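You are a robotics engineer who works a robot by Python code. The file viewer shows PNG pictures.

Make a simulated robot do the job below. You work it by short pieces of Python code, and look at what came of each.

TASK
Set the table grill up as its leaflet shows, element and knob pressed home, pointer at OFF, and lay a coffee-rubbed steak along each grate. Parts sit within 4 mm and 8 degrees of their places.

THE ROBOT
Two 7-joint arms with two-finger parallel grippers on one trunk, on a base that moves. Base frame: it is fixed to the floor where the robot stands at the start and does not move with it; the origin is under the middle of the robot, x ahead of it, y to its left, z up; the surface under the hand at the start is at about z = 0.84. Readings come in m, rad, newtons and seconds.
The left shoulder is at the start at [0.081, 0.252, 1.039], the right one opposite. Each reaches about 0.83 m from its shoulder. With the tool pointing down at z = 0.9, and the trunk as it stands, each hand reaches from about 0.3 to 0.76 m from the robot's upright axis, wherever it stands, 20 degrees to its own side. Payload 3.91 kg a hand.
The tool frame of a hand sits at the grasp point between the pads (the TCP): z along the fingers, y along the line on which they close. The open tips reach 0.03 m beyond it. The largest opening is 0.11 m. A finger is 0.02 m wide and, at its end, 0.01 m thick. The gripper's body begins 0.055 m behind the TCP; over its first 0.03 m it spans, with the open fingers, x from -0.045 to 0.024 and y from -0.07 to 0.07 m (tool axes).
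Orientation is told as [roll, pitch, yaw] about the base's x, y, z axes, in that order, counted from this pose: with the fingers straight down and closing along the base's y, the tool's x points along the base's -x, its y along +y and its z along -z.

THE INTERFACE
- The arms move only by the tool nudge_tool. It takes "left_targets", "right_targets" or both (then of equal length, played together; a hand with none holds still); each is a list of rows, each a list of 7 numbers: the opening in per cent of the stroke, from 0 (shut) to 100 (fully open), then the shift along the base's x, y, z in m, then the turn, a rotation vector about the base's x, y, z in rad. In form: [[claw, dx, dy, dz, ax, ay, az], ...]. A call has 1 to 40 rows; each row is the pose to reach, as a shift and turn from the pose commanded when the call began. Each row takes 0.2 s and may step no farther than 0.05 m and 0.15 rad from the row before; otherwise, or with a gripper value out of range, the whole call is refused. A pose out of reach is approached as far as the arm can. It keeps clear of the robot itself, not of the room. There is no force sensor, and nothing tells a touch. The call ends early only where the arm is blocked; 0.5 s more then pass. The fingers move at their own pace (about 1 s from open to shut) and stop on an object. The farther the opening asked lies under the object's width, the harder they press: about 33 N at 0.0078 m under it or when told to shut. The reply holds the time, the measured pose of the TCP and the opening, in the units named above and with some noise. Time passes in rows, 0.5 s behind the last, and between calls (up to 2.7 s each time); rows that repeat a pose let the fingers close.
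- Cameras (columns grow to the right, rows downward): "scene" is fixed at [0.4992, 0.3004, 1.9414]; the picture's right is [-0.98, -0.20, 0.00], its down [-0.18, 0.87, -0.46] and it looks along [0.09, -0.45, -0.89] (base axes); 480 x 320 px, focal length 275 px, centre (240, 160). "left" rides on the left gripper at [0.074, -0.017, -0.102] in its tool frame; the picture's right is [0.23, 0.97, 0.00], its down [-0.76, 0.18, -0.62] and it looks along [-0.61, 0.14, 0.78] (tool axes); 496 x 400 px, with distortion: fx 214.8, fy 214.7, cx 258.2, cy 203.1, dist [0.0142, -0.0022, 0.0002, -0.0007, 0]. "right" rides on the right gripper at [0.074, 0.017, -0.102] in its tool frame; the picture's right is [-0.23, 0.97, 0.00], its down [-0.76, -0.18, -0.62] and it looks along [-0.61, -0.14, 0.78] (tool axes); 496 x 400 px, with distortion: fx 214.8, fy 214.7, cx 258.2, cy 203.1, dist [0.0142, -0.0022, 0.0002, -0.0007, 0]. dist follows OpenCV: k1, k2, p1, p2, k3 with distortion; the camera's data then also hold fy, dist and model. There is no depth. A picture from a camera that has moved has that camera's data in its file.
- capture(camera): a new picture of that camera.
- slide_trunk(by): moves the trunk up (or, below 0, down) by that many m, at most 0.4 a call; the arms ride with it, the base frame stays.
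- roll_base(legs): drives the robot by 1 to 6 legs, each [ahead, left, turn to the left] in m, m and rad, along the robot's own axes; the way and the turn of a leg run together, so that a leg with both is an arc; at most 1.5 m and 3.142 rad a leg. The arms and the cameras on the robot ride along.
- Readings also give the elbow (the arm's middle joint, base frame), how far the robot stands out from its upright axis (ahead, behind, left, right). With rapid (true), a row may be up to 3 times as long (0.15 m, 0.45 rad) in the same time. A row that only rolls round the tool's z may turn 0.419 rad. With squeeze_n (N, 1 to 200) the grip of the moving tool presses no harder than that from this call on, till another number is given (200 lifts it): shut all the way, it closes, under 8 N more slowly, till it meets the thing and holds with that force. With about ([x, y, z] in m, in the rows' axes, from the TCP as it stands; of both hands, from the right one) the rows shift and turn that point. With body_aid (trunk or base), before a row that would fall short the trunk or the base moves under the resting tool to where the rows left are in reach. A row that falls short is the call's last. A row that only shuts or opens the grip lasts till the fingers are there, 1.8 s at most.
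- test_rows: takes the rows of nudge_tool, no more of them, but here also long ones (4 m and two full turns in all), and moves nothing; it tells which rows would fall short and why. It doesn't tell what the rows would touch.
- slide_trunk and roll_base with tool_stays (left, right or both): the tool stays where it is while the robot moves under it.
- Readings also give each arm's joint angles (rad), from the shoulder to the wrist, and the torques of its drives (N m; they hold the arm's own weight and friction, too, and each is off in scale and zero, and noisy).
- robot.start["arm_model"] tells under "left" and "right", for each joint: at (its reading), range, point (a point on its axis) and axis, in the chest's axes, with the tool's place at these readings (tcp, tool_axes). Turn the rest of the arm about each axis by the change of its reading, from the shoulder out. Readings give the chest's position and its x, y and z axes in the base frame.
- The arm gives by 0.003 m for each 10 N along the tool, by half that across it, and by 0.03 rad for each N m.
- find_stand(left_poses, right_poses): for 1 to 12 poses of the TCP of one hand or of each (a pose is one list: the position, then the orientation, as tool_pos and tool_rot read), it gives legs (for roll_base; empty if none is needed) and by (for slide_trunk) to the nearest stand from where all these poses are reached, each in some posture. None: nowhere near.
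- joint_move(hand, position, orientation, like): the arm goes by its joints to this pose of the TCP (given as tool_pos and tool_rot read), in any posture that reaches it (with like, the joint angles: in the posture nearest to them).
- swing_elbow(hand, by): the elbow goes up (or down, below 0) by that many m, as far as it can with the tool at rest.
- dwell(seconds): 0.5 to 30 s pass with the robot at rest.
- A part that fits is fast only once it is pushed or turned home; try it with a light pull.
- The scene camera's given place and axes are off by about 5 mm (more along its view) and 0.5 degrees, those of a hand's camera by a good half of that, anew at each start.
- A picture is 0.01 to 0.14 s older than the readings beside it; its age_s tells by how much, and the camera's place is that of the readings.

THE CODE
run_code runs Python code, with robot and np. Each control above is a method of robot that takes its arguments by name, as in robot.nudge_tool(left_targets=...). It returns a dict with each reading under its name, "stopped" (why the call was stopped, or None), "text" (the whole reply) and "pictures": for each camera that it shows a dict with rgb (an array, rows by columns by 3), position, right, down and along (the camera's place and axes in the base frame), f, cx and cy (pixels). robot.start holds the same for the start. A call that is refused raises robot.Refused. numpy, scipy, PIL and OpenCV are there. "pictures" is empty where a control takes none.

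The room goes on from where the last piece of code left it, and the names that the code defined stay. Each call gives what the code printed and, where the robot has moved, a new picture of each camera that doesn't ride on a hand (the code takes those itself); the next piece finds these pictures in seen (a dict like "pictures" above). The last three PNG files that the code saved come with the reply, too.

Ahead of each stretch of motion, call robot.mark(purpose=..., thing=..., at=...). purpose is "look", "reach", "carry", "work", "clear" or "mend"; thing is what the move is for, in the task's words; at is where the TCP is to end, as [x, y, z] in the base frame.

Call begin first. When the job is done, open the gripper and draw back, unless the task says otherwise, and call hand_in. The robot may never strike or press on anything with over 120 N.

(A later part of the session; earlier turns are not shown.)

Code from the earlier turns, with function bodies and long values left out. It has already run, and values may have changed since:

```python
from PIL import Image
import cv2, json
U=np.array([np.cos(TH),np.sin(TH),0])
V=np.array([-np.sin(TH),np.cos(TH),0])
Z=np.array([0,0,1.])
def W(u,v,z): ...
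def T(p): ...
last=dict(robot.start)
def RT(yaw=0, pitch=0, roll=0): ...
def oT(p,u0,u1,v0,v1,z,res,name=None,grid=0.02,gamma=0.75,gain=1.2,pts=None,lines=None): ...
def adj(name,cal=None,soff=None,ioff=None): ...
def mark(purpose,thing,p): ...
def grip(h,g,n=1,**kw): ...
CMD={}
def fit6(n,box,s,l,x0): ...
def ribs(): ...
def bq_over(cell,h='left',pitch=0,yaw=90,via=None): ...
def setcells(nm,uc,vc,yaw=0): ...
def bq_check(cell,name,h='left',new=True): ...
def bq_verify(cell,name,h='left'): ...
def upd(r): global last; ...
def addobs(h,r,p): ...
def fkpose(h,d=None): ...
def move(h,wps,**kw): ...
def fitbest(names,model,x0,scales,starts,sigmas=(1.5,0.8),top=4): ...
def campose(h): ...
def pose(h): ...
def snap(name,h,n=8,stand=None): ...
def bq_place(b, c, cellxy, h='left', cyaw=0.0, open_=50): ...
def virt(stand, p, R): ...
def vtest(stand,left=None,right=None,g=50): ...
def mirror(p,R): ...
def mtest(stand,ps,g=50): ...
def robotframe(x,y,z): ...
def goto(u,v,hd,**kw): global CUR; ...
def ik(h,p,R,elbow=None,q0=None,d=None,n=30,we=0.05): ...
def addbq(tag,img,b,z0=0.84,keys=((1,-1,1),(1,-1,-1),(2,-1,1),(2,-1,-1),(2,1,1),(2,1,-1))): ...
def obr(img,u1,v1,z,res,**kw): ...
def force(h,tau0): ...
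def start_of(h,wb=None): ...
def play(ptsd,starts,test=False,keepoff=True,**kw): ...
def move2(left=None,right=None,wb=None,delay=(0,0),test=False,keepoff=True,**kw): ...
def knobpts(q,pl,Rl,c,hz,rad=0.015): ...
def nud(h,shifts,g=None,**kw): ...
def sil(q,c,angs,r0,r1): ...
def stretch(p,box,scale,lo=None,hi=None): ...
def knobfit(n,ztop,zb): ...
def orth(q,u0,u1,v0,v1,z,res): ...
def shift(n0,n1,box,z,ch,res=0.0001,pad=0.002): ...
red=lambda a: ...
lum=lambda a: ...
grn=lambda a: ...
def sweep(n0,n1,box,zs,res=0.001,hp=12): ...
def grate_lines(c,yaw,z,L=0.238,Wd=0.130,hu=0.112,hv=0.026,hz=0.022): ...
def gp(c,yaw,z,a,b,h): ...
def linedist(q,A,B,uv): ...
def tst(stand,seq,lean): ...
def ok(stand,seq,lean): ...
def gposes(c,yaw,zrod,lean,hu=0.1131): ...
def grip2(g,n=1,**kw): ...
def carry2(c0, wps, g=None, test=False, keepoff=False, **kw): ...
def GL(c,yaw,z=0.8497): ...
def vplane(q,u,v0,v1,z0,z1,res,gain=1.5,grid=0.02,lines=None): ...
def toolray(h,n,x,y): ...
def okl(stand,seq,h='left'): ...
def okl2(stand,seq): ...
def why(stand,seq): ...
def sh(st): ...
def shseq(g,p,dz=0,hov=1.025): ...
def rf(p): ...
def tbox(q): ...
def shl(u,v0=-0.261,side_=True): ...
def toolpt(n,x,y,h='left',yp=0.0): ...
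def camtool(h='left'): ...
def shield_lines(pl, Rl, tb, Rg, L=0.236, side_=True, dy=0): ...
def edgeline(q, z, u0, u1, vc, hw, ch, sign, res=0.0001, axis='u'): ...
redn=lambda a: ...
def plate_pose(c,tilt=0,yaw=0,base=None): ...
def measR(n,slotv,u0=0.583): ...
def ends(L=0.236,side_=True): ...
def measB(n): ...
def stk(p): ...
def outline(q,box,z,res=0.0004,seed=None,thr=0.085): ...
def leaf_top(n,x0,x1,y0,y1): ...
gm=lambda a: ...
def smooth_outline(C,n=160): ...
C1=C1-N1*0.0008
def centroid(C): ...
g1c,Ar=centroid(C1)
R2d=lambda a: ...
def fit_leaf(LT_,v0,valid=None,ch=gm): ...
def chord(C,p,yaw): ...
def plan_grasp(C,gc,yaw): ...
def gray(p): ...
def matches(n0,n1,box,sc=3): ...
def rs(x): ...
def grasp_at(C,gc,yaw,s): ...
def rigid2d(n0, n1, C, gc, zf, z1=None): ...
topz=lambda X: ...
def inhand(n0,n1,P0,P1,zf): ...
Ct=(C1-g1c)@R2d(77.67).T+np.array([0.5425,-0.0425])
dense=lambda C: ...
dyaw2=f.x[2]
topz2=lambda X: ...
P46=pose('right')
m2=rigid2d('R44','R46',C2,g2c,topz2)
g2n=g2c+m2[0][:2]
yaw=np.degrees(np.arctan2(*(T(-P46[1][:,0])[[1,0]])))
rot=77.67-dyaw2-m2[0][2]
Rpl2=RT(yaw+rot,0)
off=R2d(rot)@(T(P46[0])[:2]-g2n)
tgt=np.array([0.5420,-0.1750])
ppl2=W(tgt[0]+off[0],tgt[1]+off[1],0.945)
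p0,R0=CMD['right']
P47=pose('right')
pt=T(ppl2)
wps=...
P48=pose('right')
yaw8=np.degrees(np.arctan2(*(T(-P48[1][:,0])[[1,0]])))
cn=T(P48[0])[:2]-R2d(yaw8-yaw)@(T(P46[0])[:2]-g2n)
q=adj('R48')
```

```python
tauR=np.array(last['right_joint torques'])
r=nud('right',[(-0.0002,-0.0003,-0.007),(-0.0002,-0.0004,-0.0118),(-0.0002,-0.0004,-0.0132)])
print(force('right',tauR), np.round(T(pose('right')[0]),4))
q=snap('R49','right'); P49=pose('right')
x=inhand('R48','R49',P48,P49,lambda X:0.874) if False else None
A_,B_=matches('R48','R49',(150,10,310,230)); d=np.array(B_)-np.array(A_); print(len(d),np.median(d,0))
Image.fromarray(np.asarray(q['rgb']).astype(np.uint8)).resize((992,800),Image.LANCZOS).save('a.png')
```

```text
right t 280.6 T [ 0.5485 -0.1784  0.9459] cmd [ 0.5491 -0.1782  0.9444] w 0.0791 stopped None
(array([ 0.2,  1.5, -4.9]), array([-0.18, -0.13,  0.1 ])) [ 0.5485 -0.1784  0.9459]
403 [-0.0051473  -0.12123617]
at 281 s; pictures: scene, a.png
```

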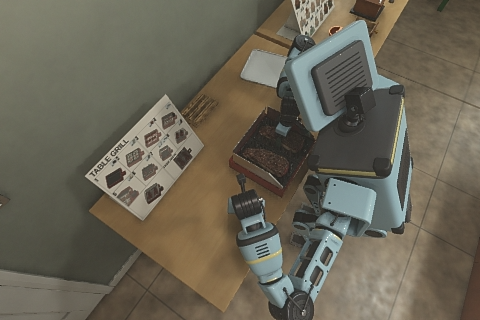

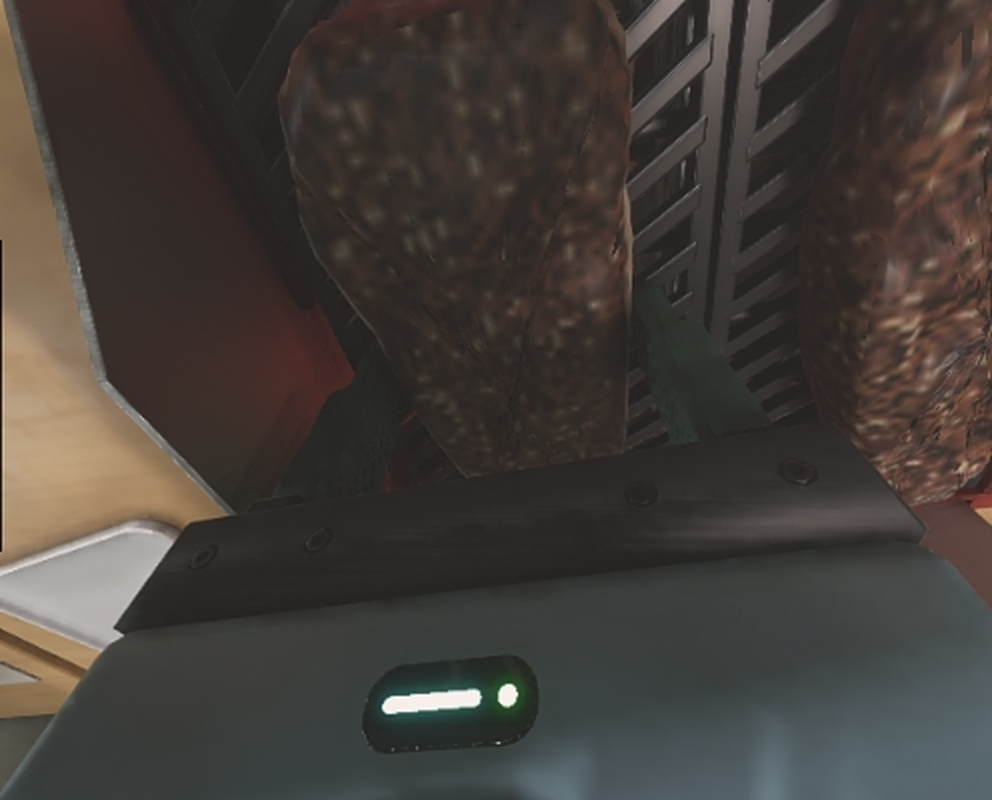

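```python
p0,R0=CMD['right']
pup=p0+Z*0.135+V*0.02-U*0.01
mark('clear','second steak on the right grate',pup)
r=grip('right',82)
q=snap('R50','right')
A_,B_=matches('R49','R50',(150,10,310,230)); d=np.array(B_)-np.array(A_); print(len(d),np.median(d,0))
r=move('right',[(p0+Z*0.04+V*0.001,R0,82),(p0+Z*0.085+V*0.004,R0,82),(pup,R0,82)])
q=snap('R51','right'); print(np.round(T(pose('right')[0]),4))
Image.fromarray(np.asarray(q['rgb']).astype(np.uint8)).resize((992,800),Image.LANCZOS).save('a.png')
q=adj('R51')
Ct2=(C1-g1c)@R2d(77.67).T+np.array([0.5425,-0.1755])
oT(q,0.40,0.72,-0.33,0.06,0.934,0.0004,'b.png',gain=1.6,lines=[list(Ct)+[Ct[0]],list(Ct2)+[Ct2[0]]])
oT(q,0.40,0.72,-0.33,0.06,0.9115,0.0004,'c.png',gain=1.8)
```

```text
right grip 82 w 0.0898 t 281.2 None
455 [-0.20379639  0.44322713]
right 5 rows t 282.7 T [ 0.5394 -0.1573  1.0796] err mm [0.3 0.8 0.2] off [-0.6  1.2  0.4] roterr [ 0.03 -0.04 -0.  ] w 0.0898 elbowT [ 0.633 -0.447  1.207] 
   q [2.527, 0.284, -1.323, 1.983, -1.063, 1.724, -1.216] tau [14.2, 1.6, 6.76, -2.23, 0.16, 0.06, 0.0]
   fk-cmd [-1.3  1.  -0.8] read-cmd [-0.9  1.4  0.3]
[ 0.5394 -0.1573  1.0796]
at 283 s; pictures: scene, a.png, b.png, c.png
```

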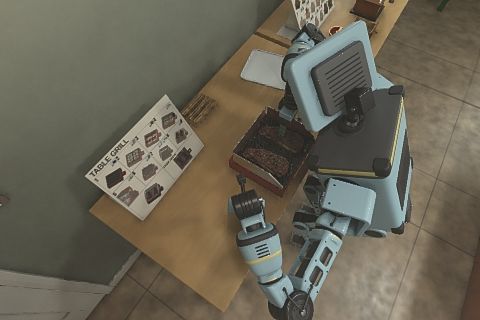

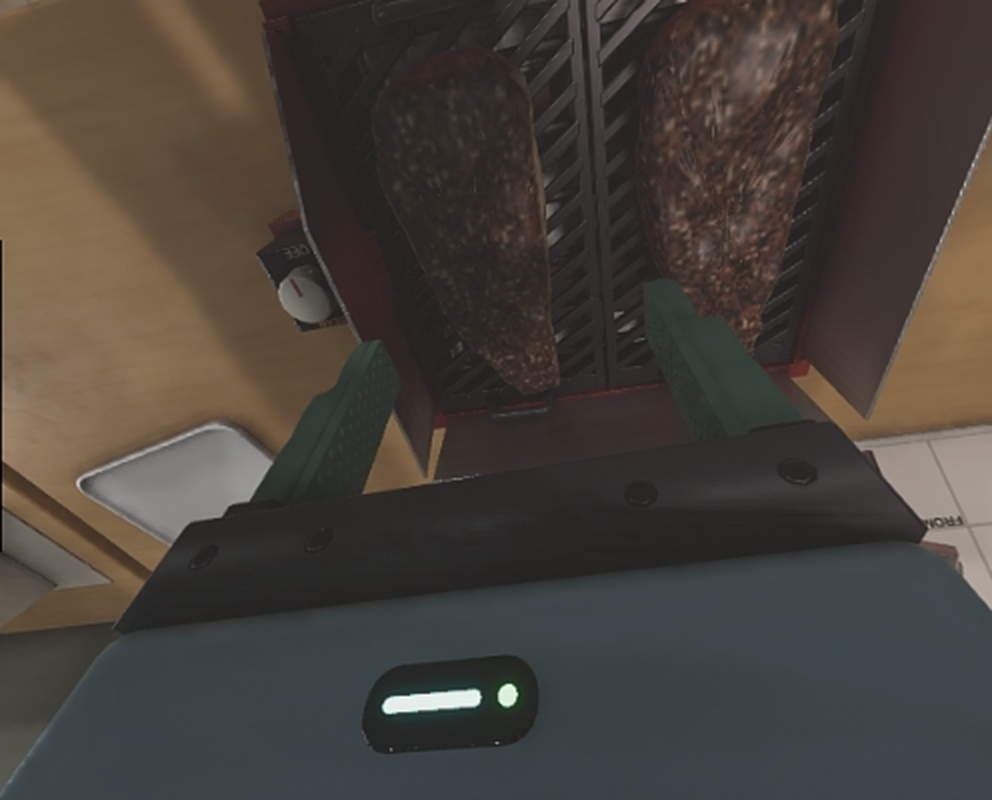

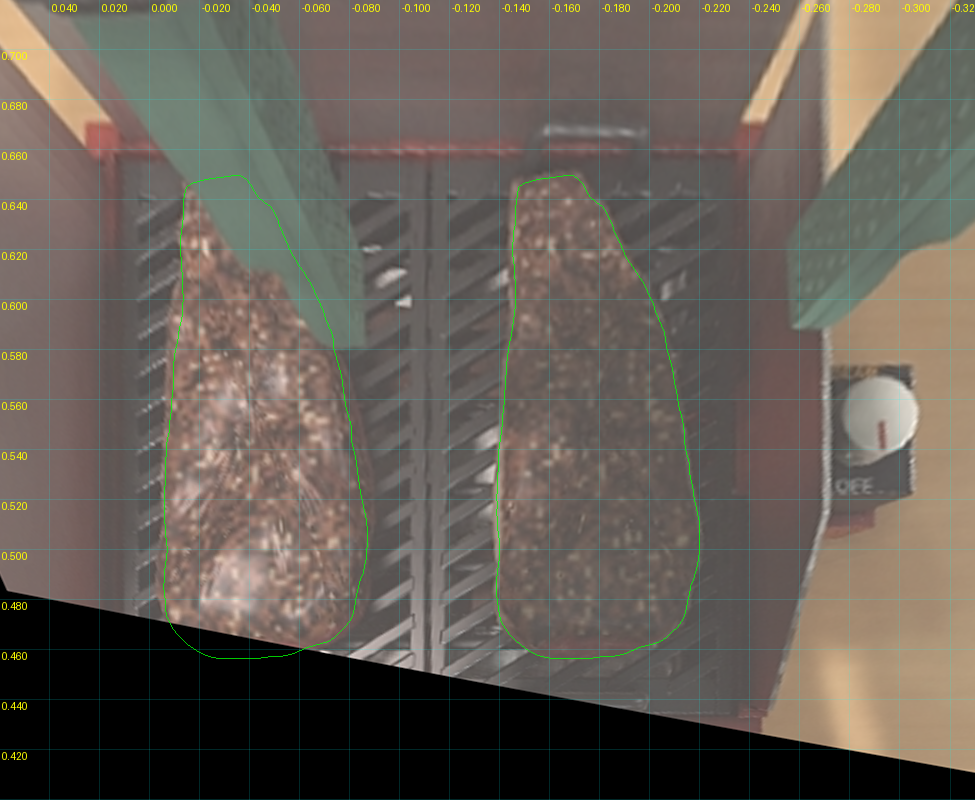

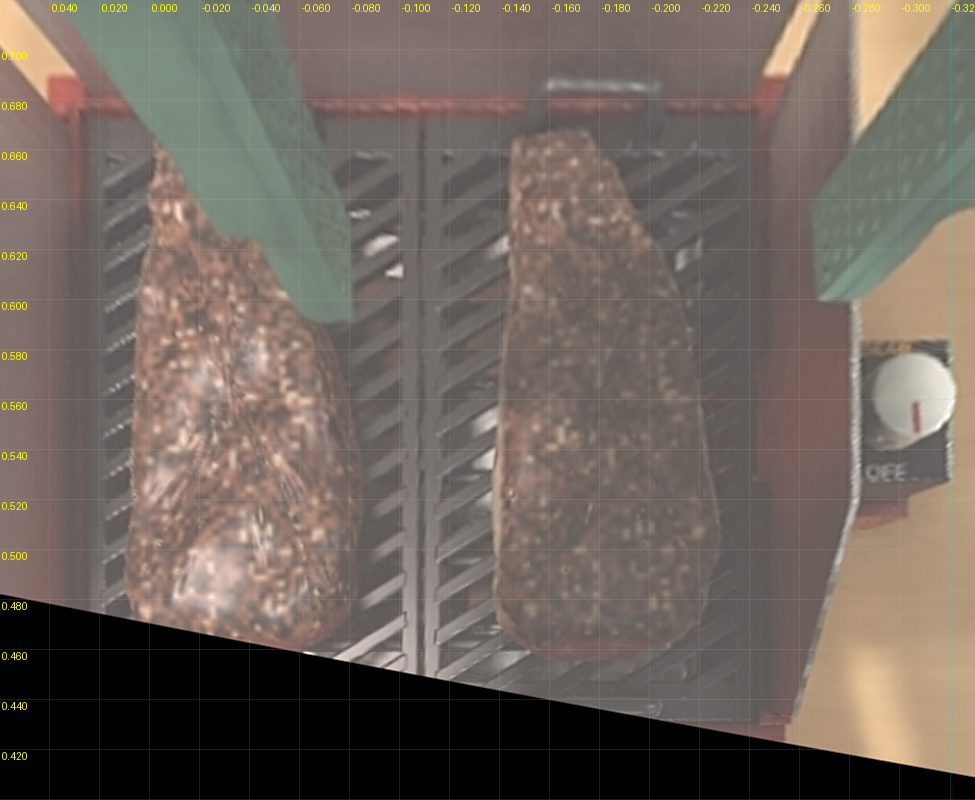

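```python
pend=W(0.545,-0.42,1.10); Rend=RT(0,0)
pl,Rl=CMD['left']
wr=[(pend,Rend,100)]
wl=[(pl,Rl,100)]
print(move2(right=wr,left=wl,test=True))
```

```text
8 rows: every row is in reach
every row is in reach
at 283 s; pictures: scene
```

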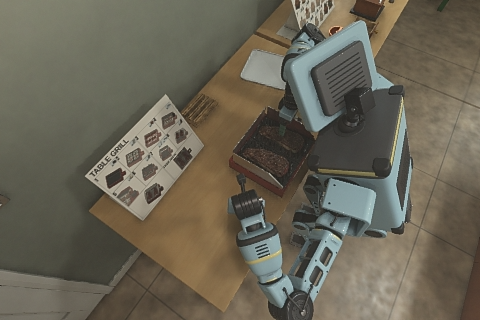

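```python
mark('clear','table grill',pend)
r=move2(right=wr,left=wl)
q=snap('R52','right'); ql=snap('L98','left')
Image.fromarray(np.asarray(q['rgb']).astype(np.uint8)).resize((992,800),Image.LANCZOS).save('a.png')
Image.fromarray(np.asarray(ql['rgb']).astype(np.uint8)).resize((992,800),Image.LANCZOS).save('b.png')
ss=np.mean([robot.capture(camera='scene')['pictures']['scene']['rgb'].astype(np.float32) for i in range(8)],0)
Image.fromarray(ss.astype(np.uint8)).resize((1440,960),Image.LANCZOS).save('c.png')
```

```text
left 8 rows t 284.7 T [0.494  0.2138 1.0416] err mm [-0.5  1.1 -0.5] off [-0.7  1.4 -0.7] roterr [-0.22  0.01  0.04] w 0.1094 elbowT [0.234 0.397 1.081] 
   q [1.963, 1.471, -0.846, 2.213, -1.117, 1.782, -0.377] tau [7.3, 1.87, 6.35, -1.77, 0.08, -0.26, 0.03]
right 8 rows t 284.7 T [ 0.547  -0.4218  1.1021] err mm [ 2.  -1.8  2.1] off [ 1.1 -1.1  2.5] roterr [0.23 0.06 0.15] w 0.1098 elbowT [ 0.524 -0.692  1.141] 
   q [2.512, 1.127, -1.11, 2.314, -0.843, 1.998, -1.571] tau [8.2, -3.36, 4.33, -3.9, 0.01, 0.05, -0.04]
at 285 s; pictures: scene, a.png, b.png, c.png
```

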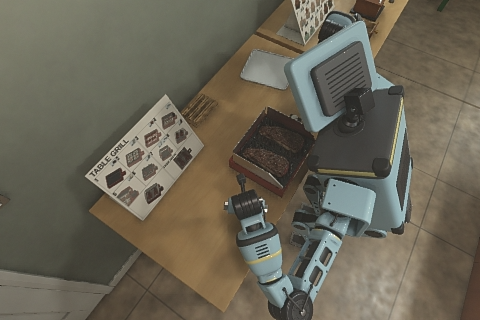

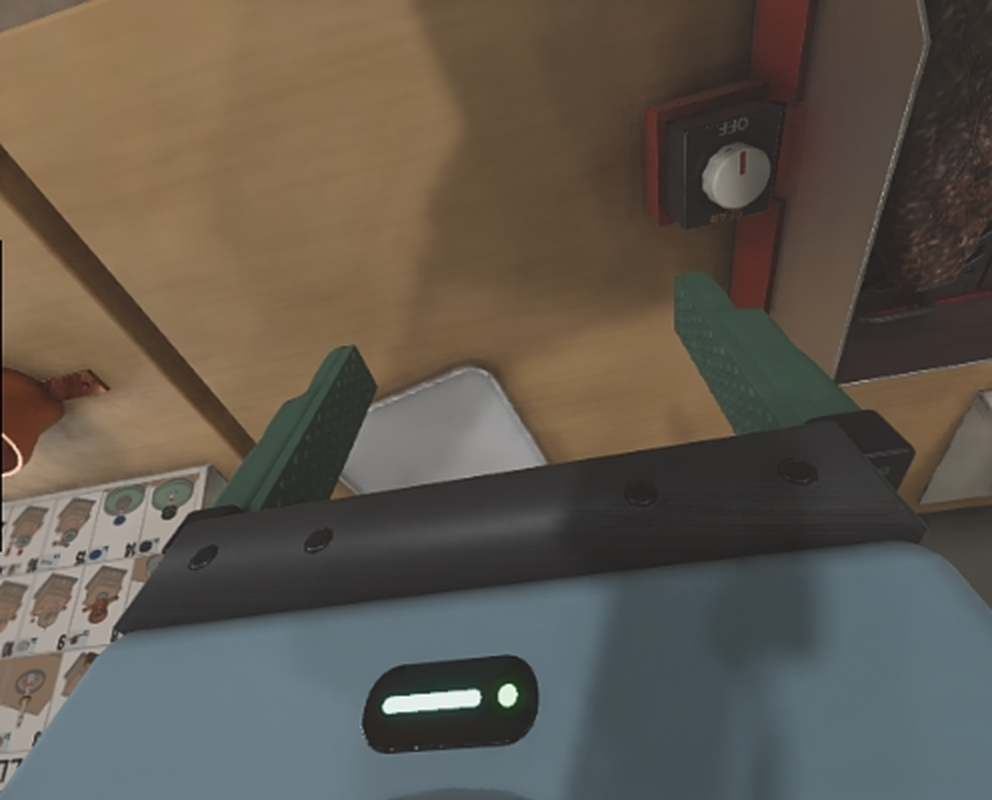

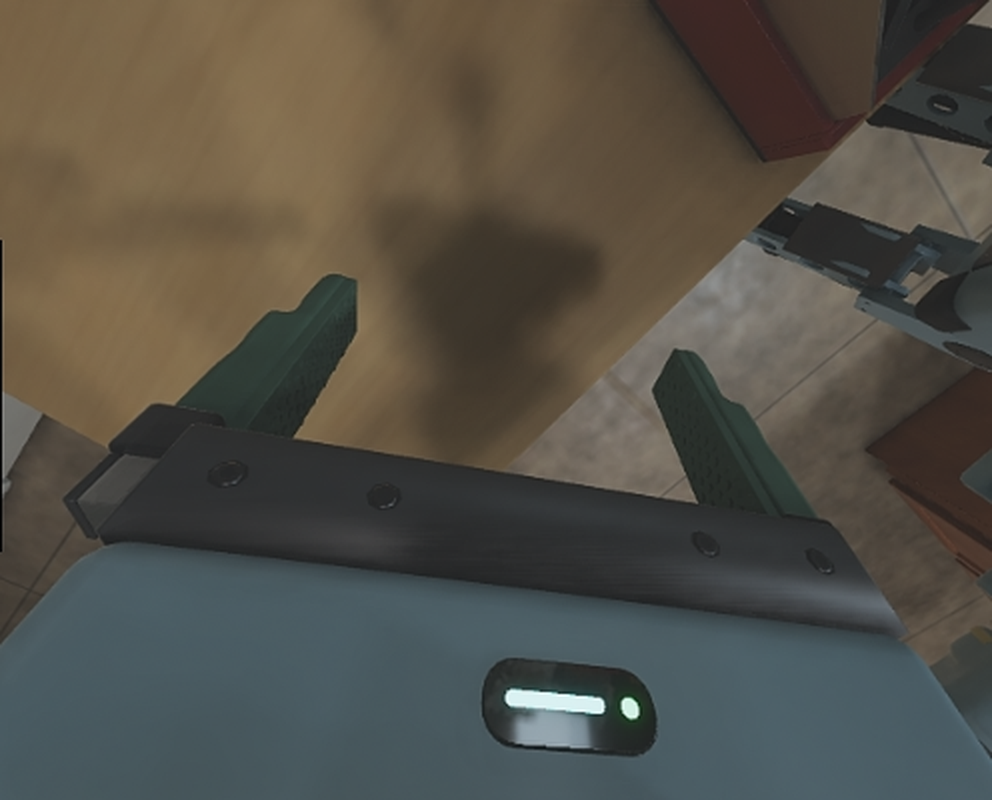

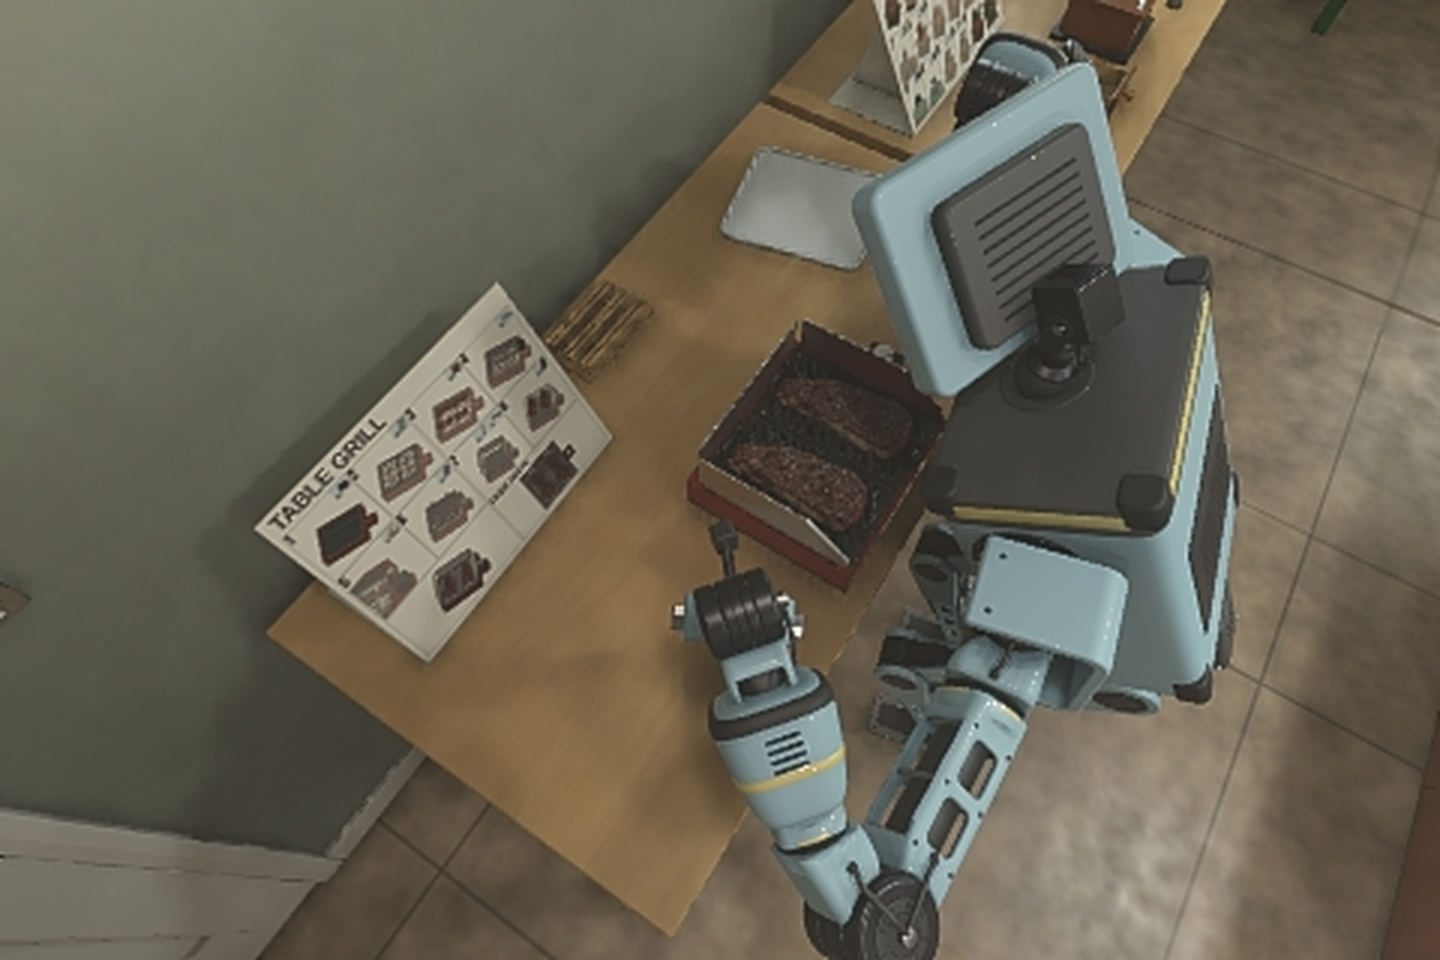

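```python
q=adj('R52')
oT(q,0.51,0.60,-0.335,-0.245,0.937,0.0001,'a.png',grid=0.01,gain=1.3)
a=orth(q,0.535,0.57,-0.305,-0.275,0.937,0.0001)
red=np.clip(a[...,0]-a[...,1]-18,0,None)*(a[...,0]>70)
n,lab=cv2.connectedComponents((red>5).astype(np.uint8)); k=1+np.argmax([(lab==i).sum() for i in range(1,n)])
rr,cc=np.nonzero(lab==k); w=red[rr,cc]; P=np.c_[-rr,-cc]*0.0001; mu=(P*w[:,None]).sum(0)/w.sum(); Cv=((P-mu)*w[:,None]).T@(P-mu); e,vv=np.linalg.eigh(Cv); d=vv[:,1]*np.sign(vv[0,1])
print('pointer line vs grill axis deg',np.degrees(np.arctan2(d[1],d[0])), mu+[0.57,-0.275])
s0=robot.start['pictures']['scene']['rgb']
Image.fromarray(np.vstack([np.asarray(Image.fromarray(s0).resize((960,640),Image.LANCZOS)),np.asarray(Image.fromarray(ss.astype(np.uint8)).resize((960,640),Image.LANCZOS))])).save('b.png')
```

```text
pointer line vs grill axis deg 4.97287128361573 [ 0.54486434 -0.29125979]
at 285 s; pictures: a.png, b.png
```

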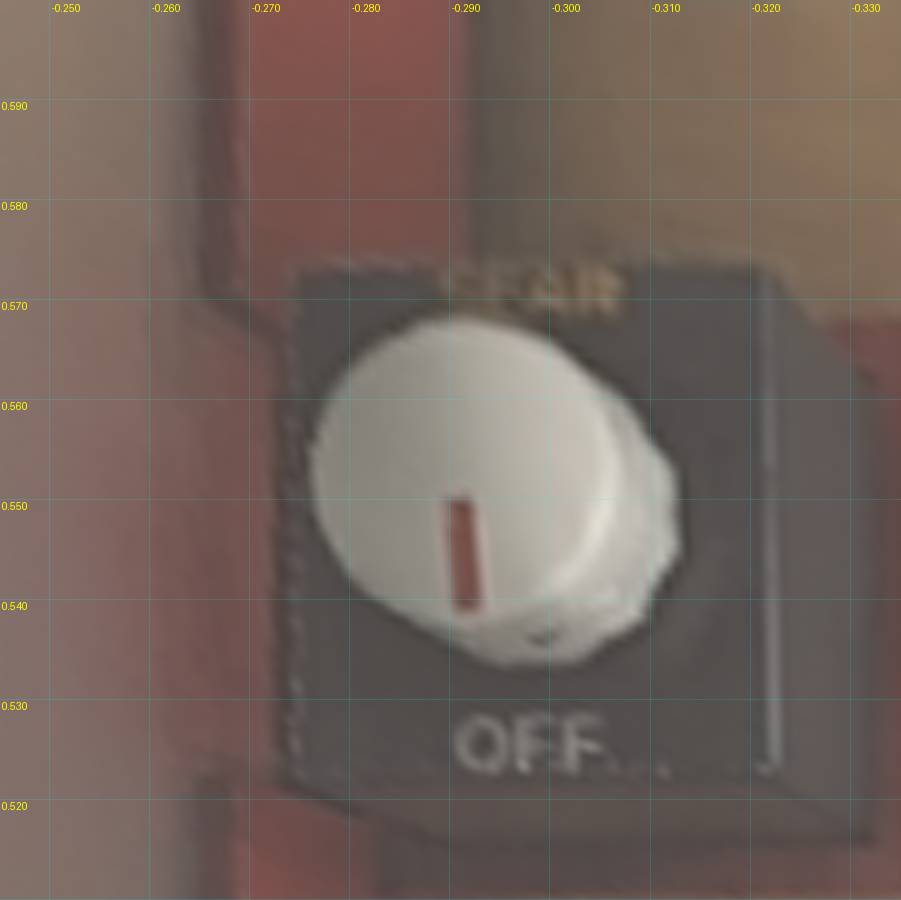

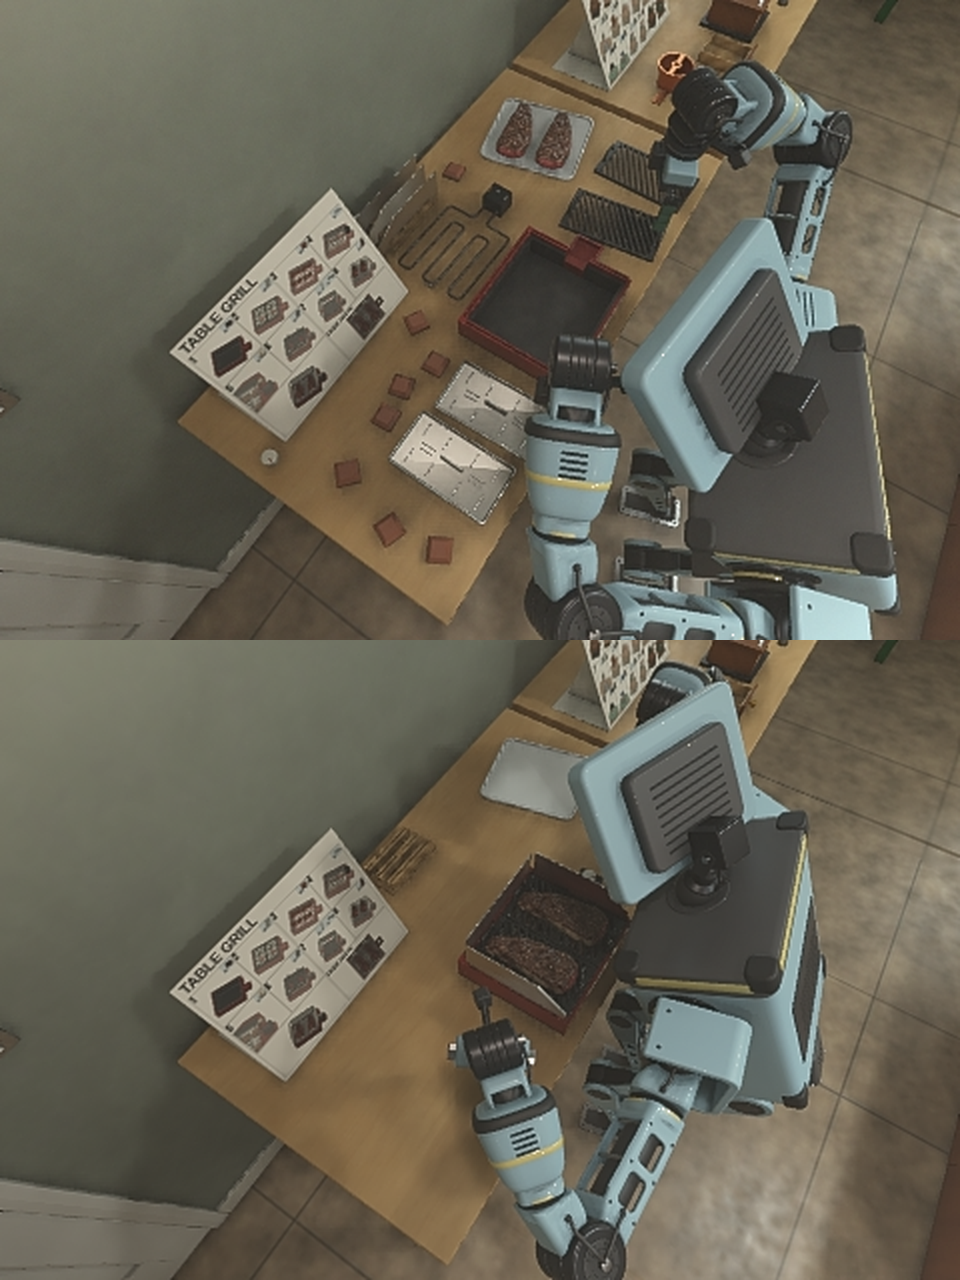

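Request:
hand_in()

```text
Handed in.
```

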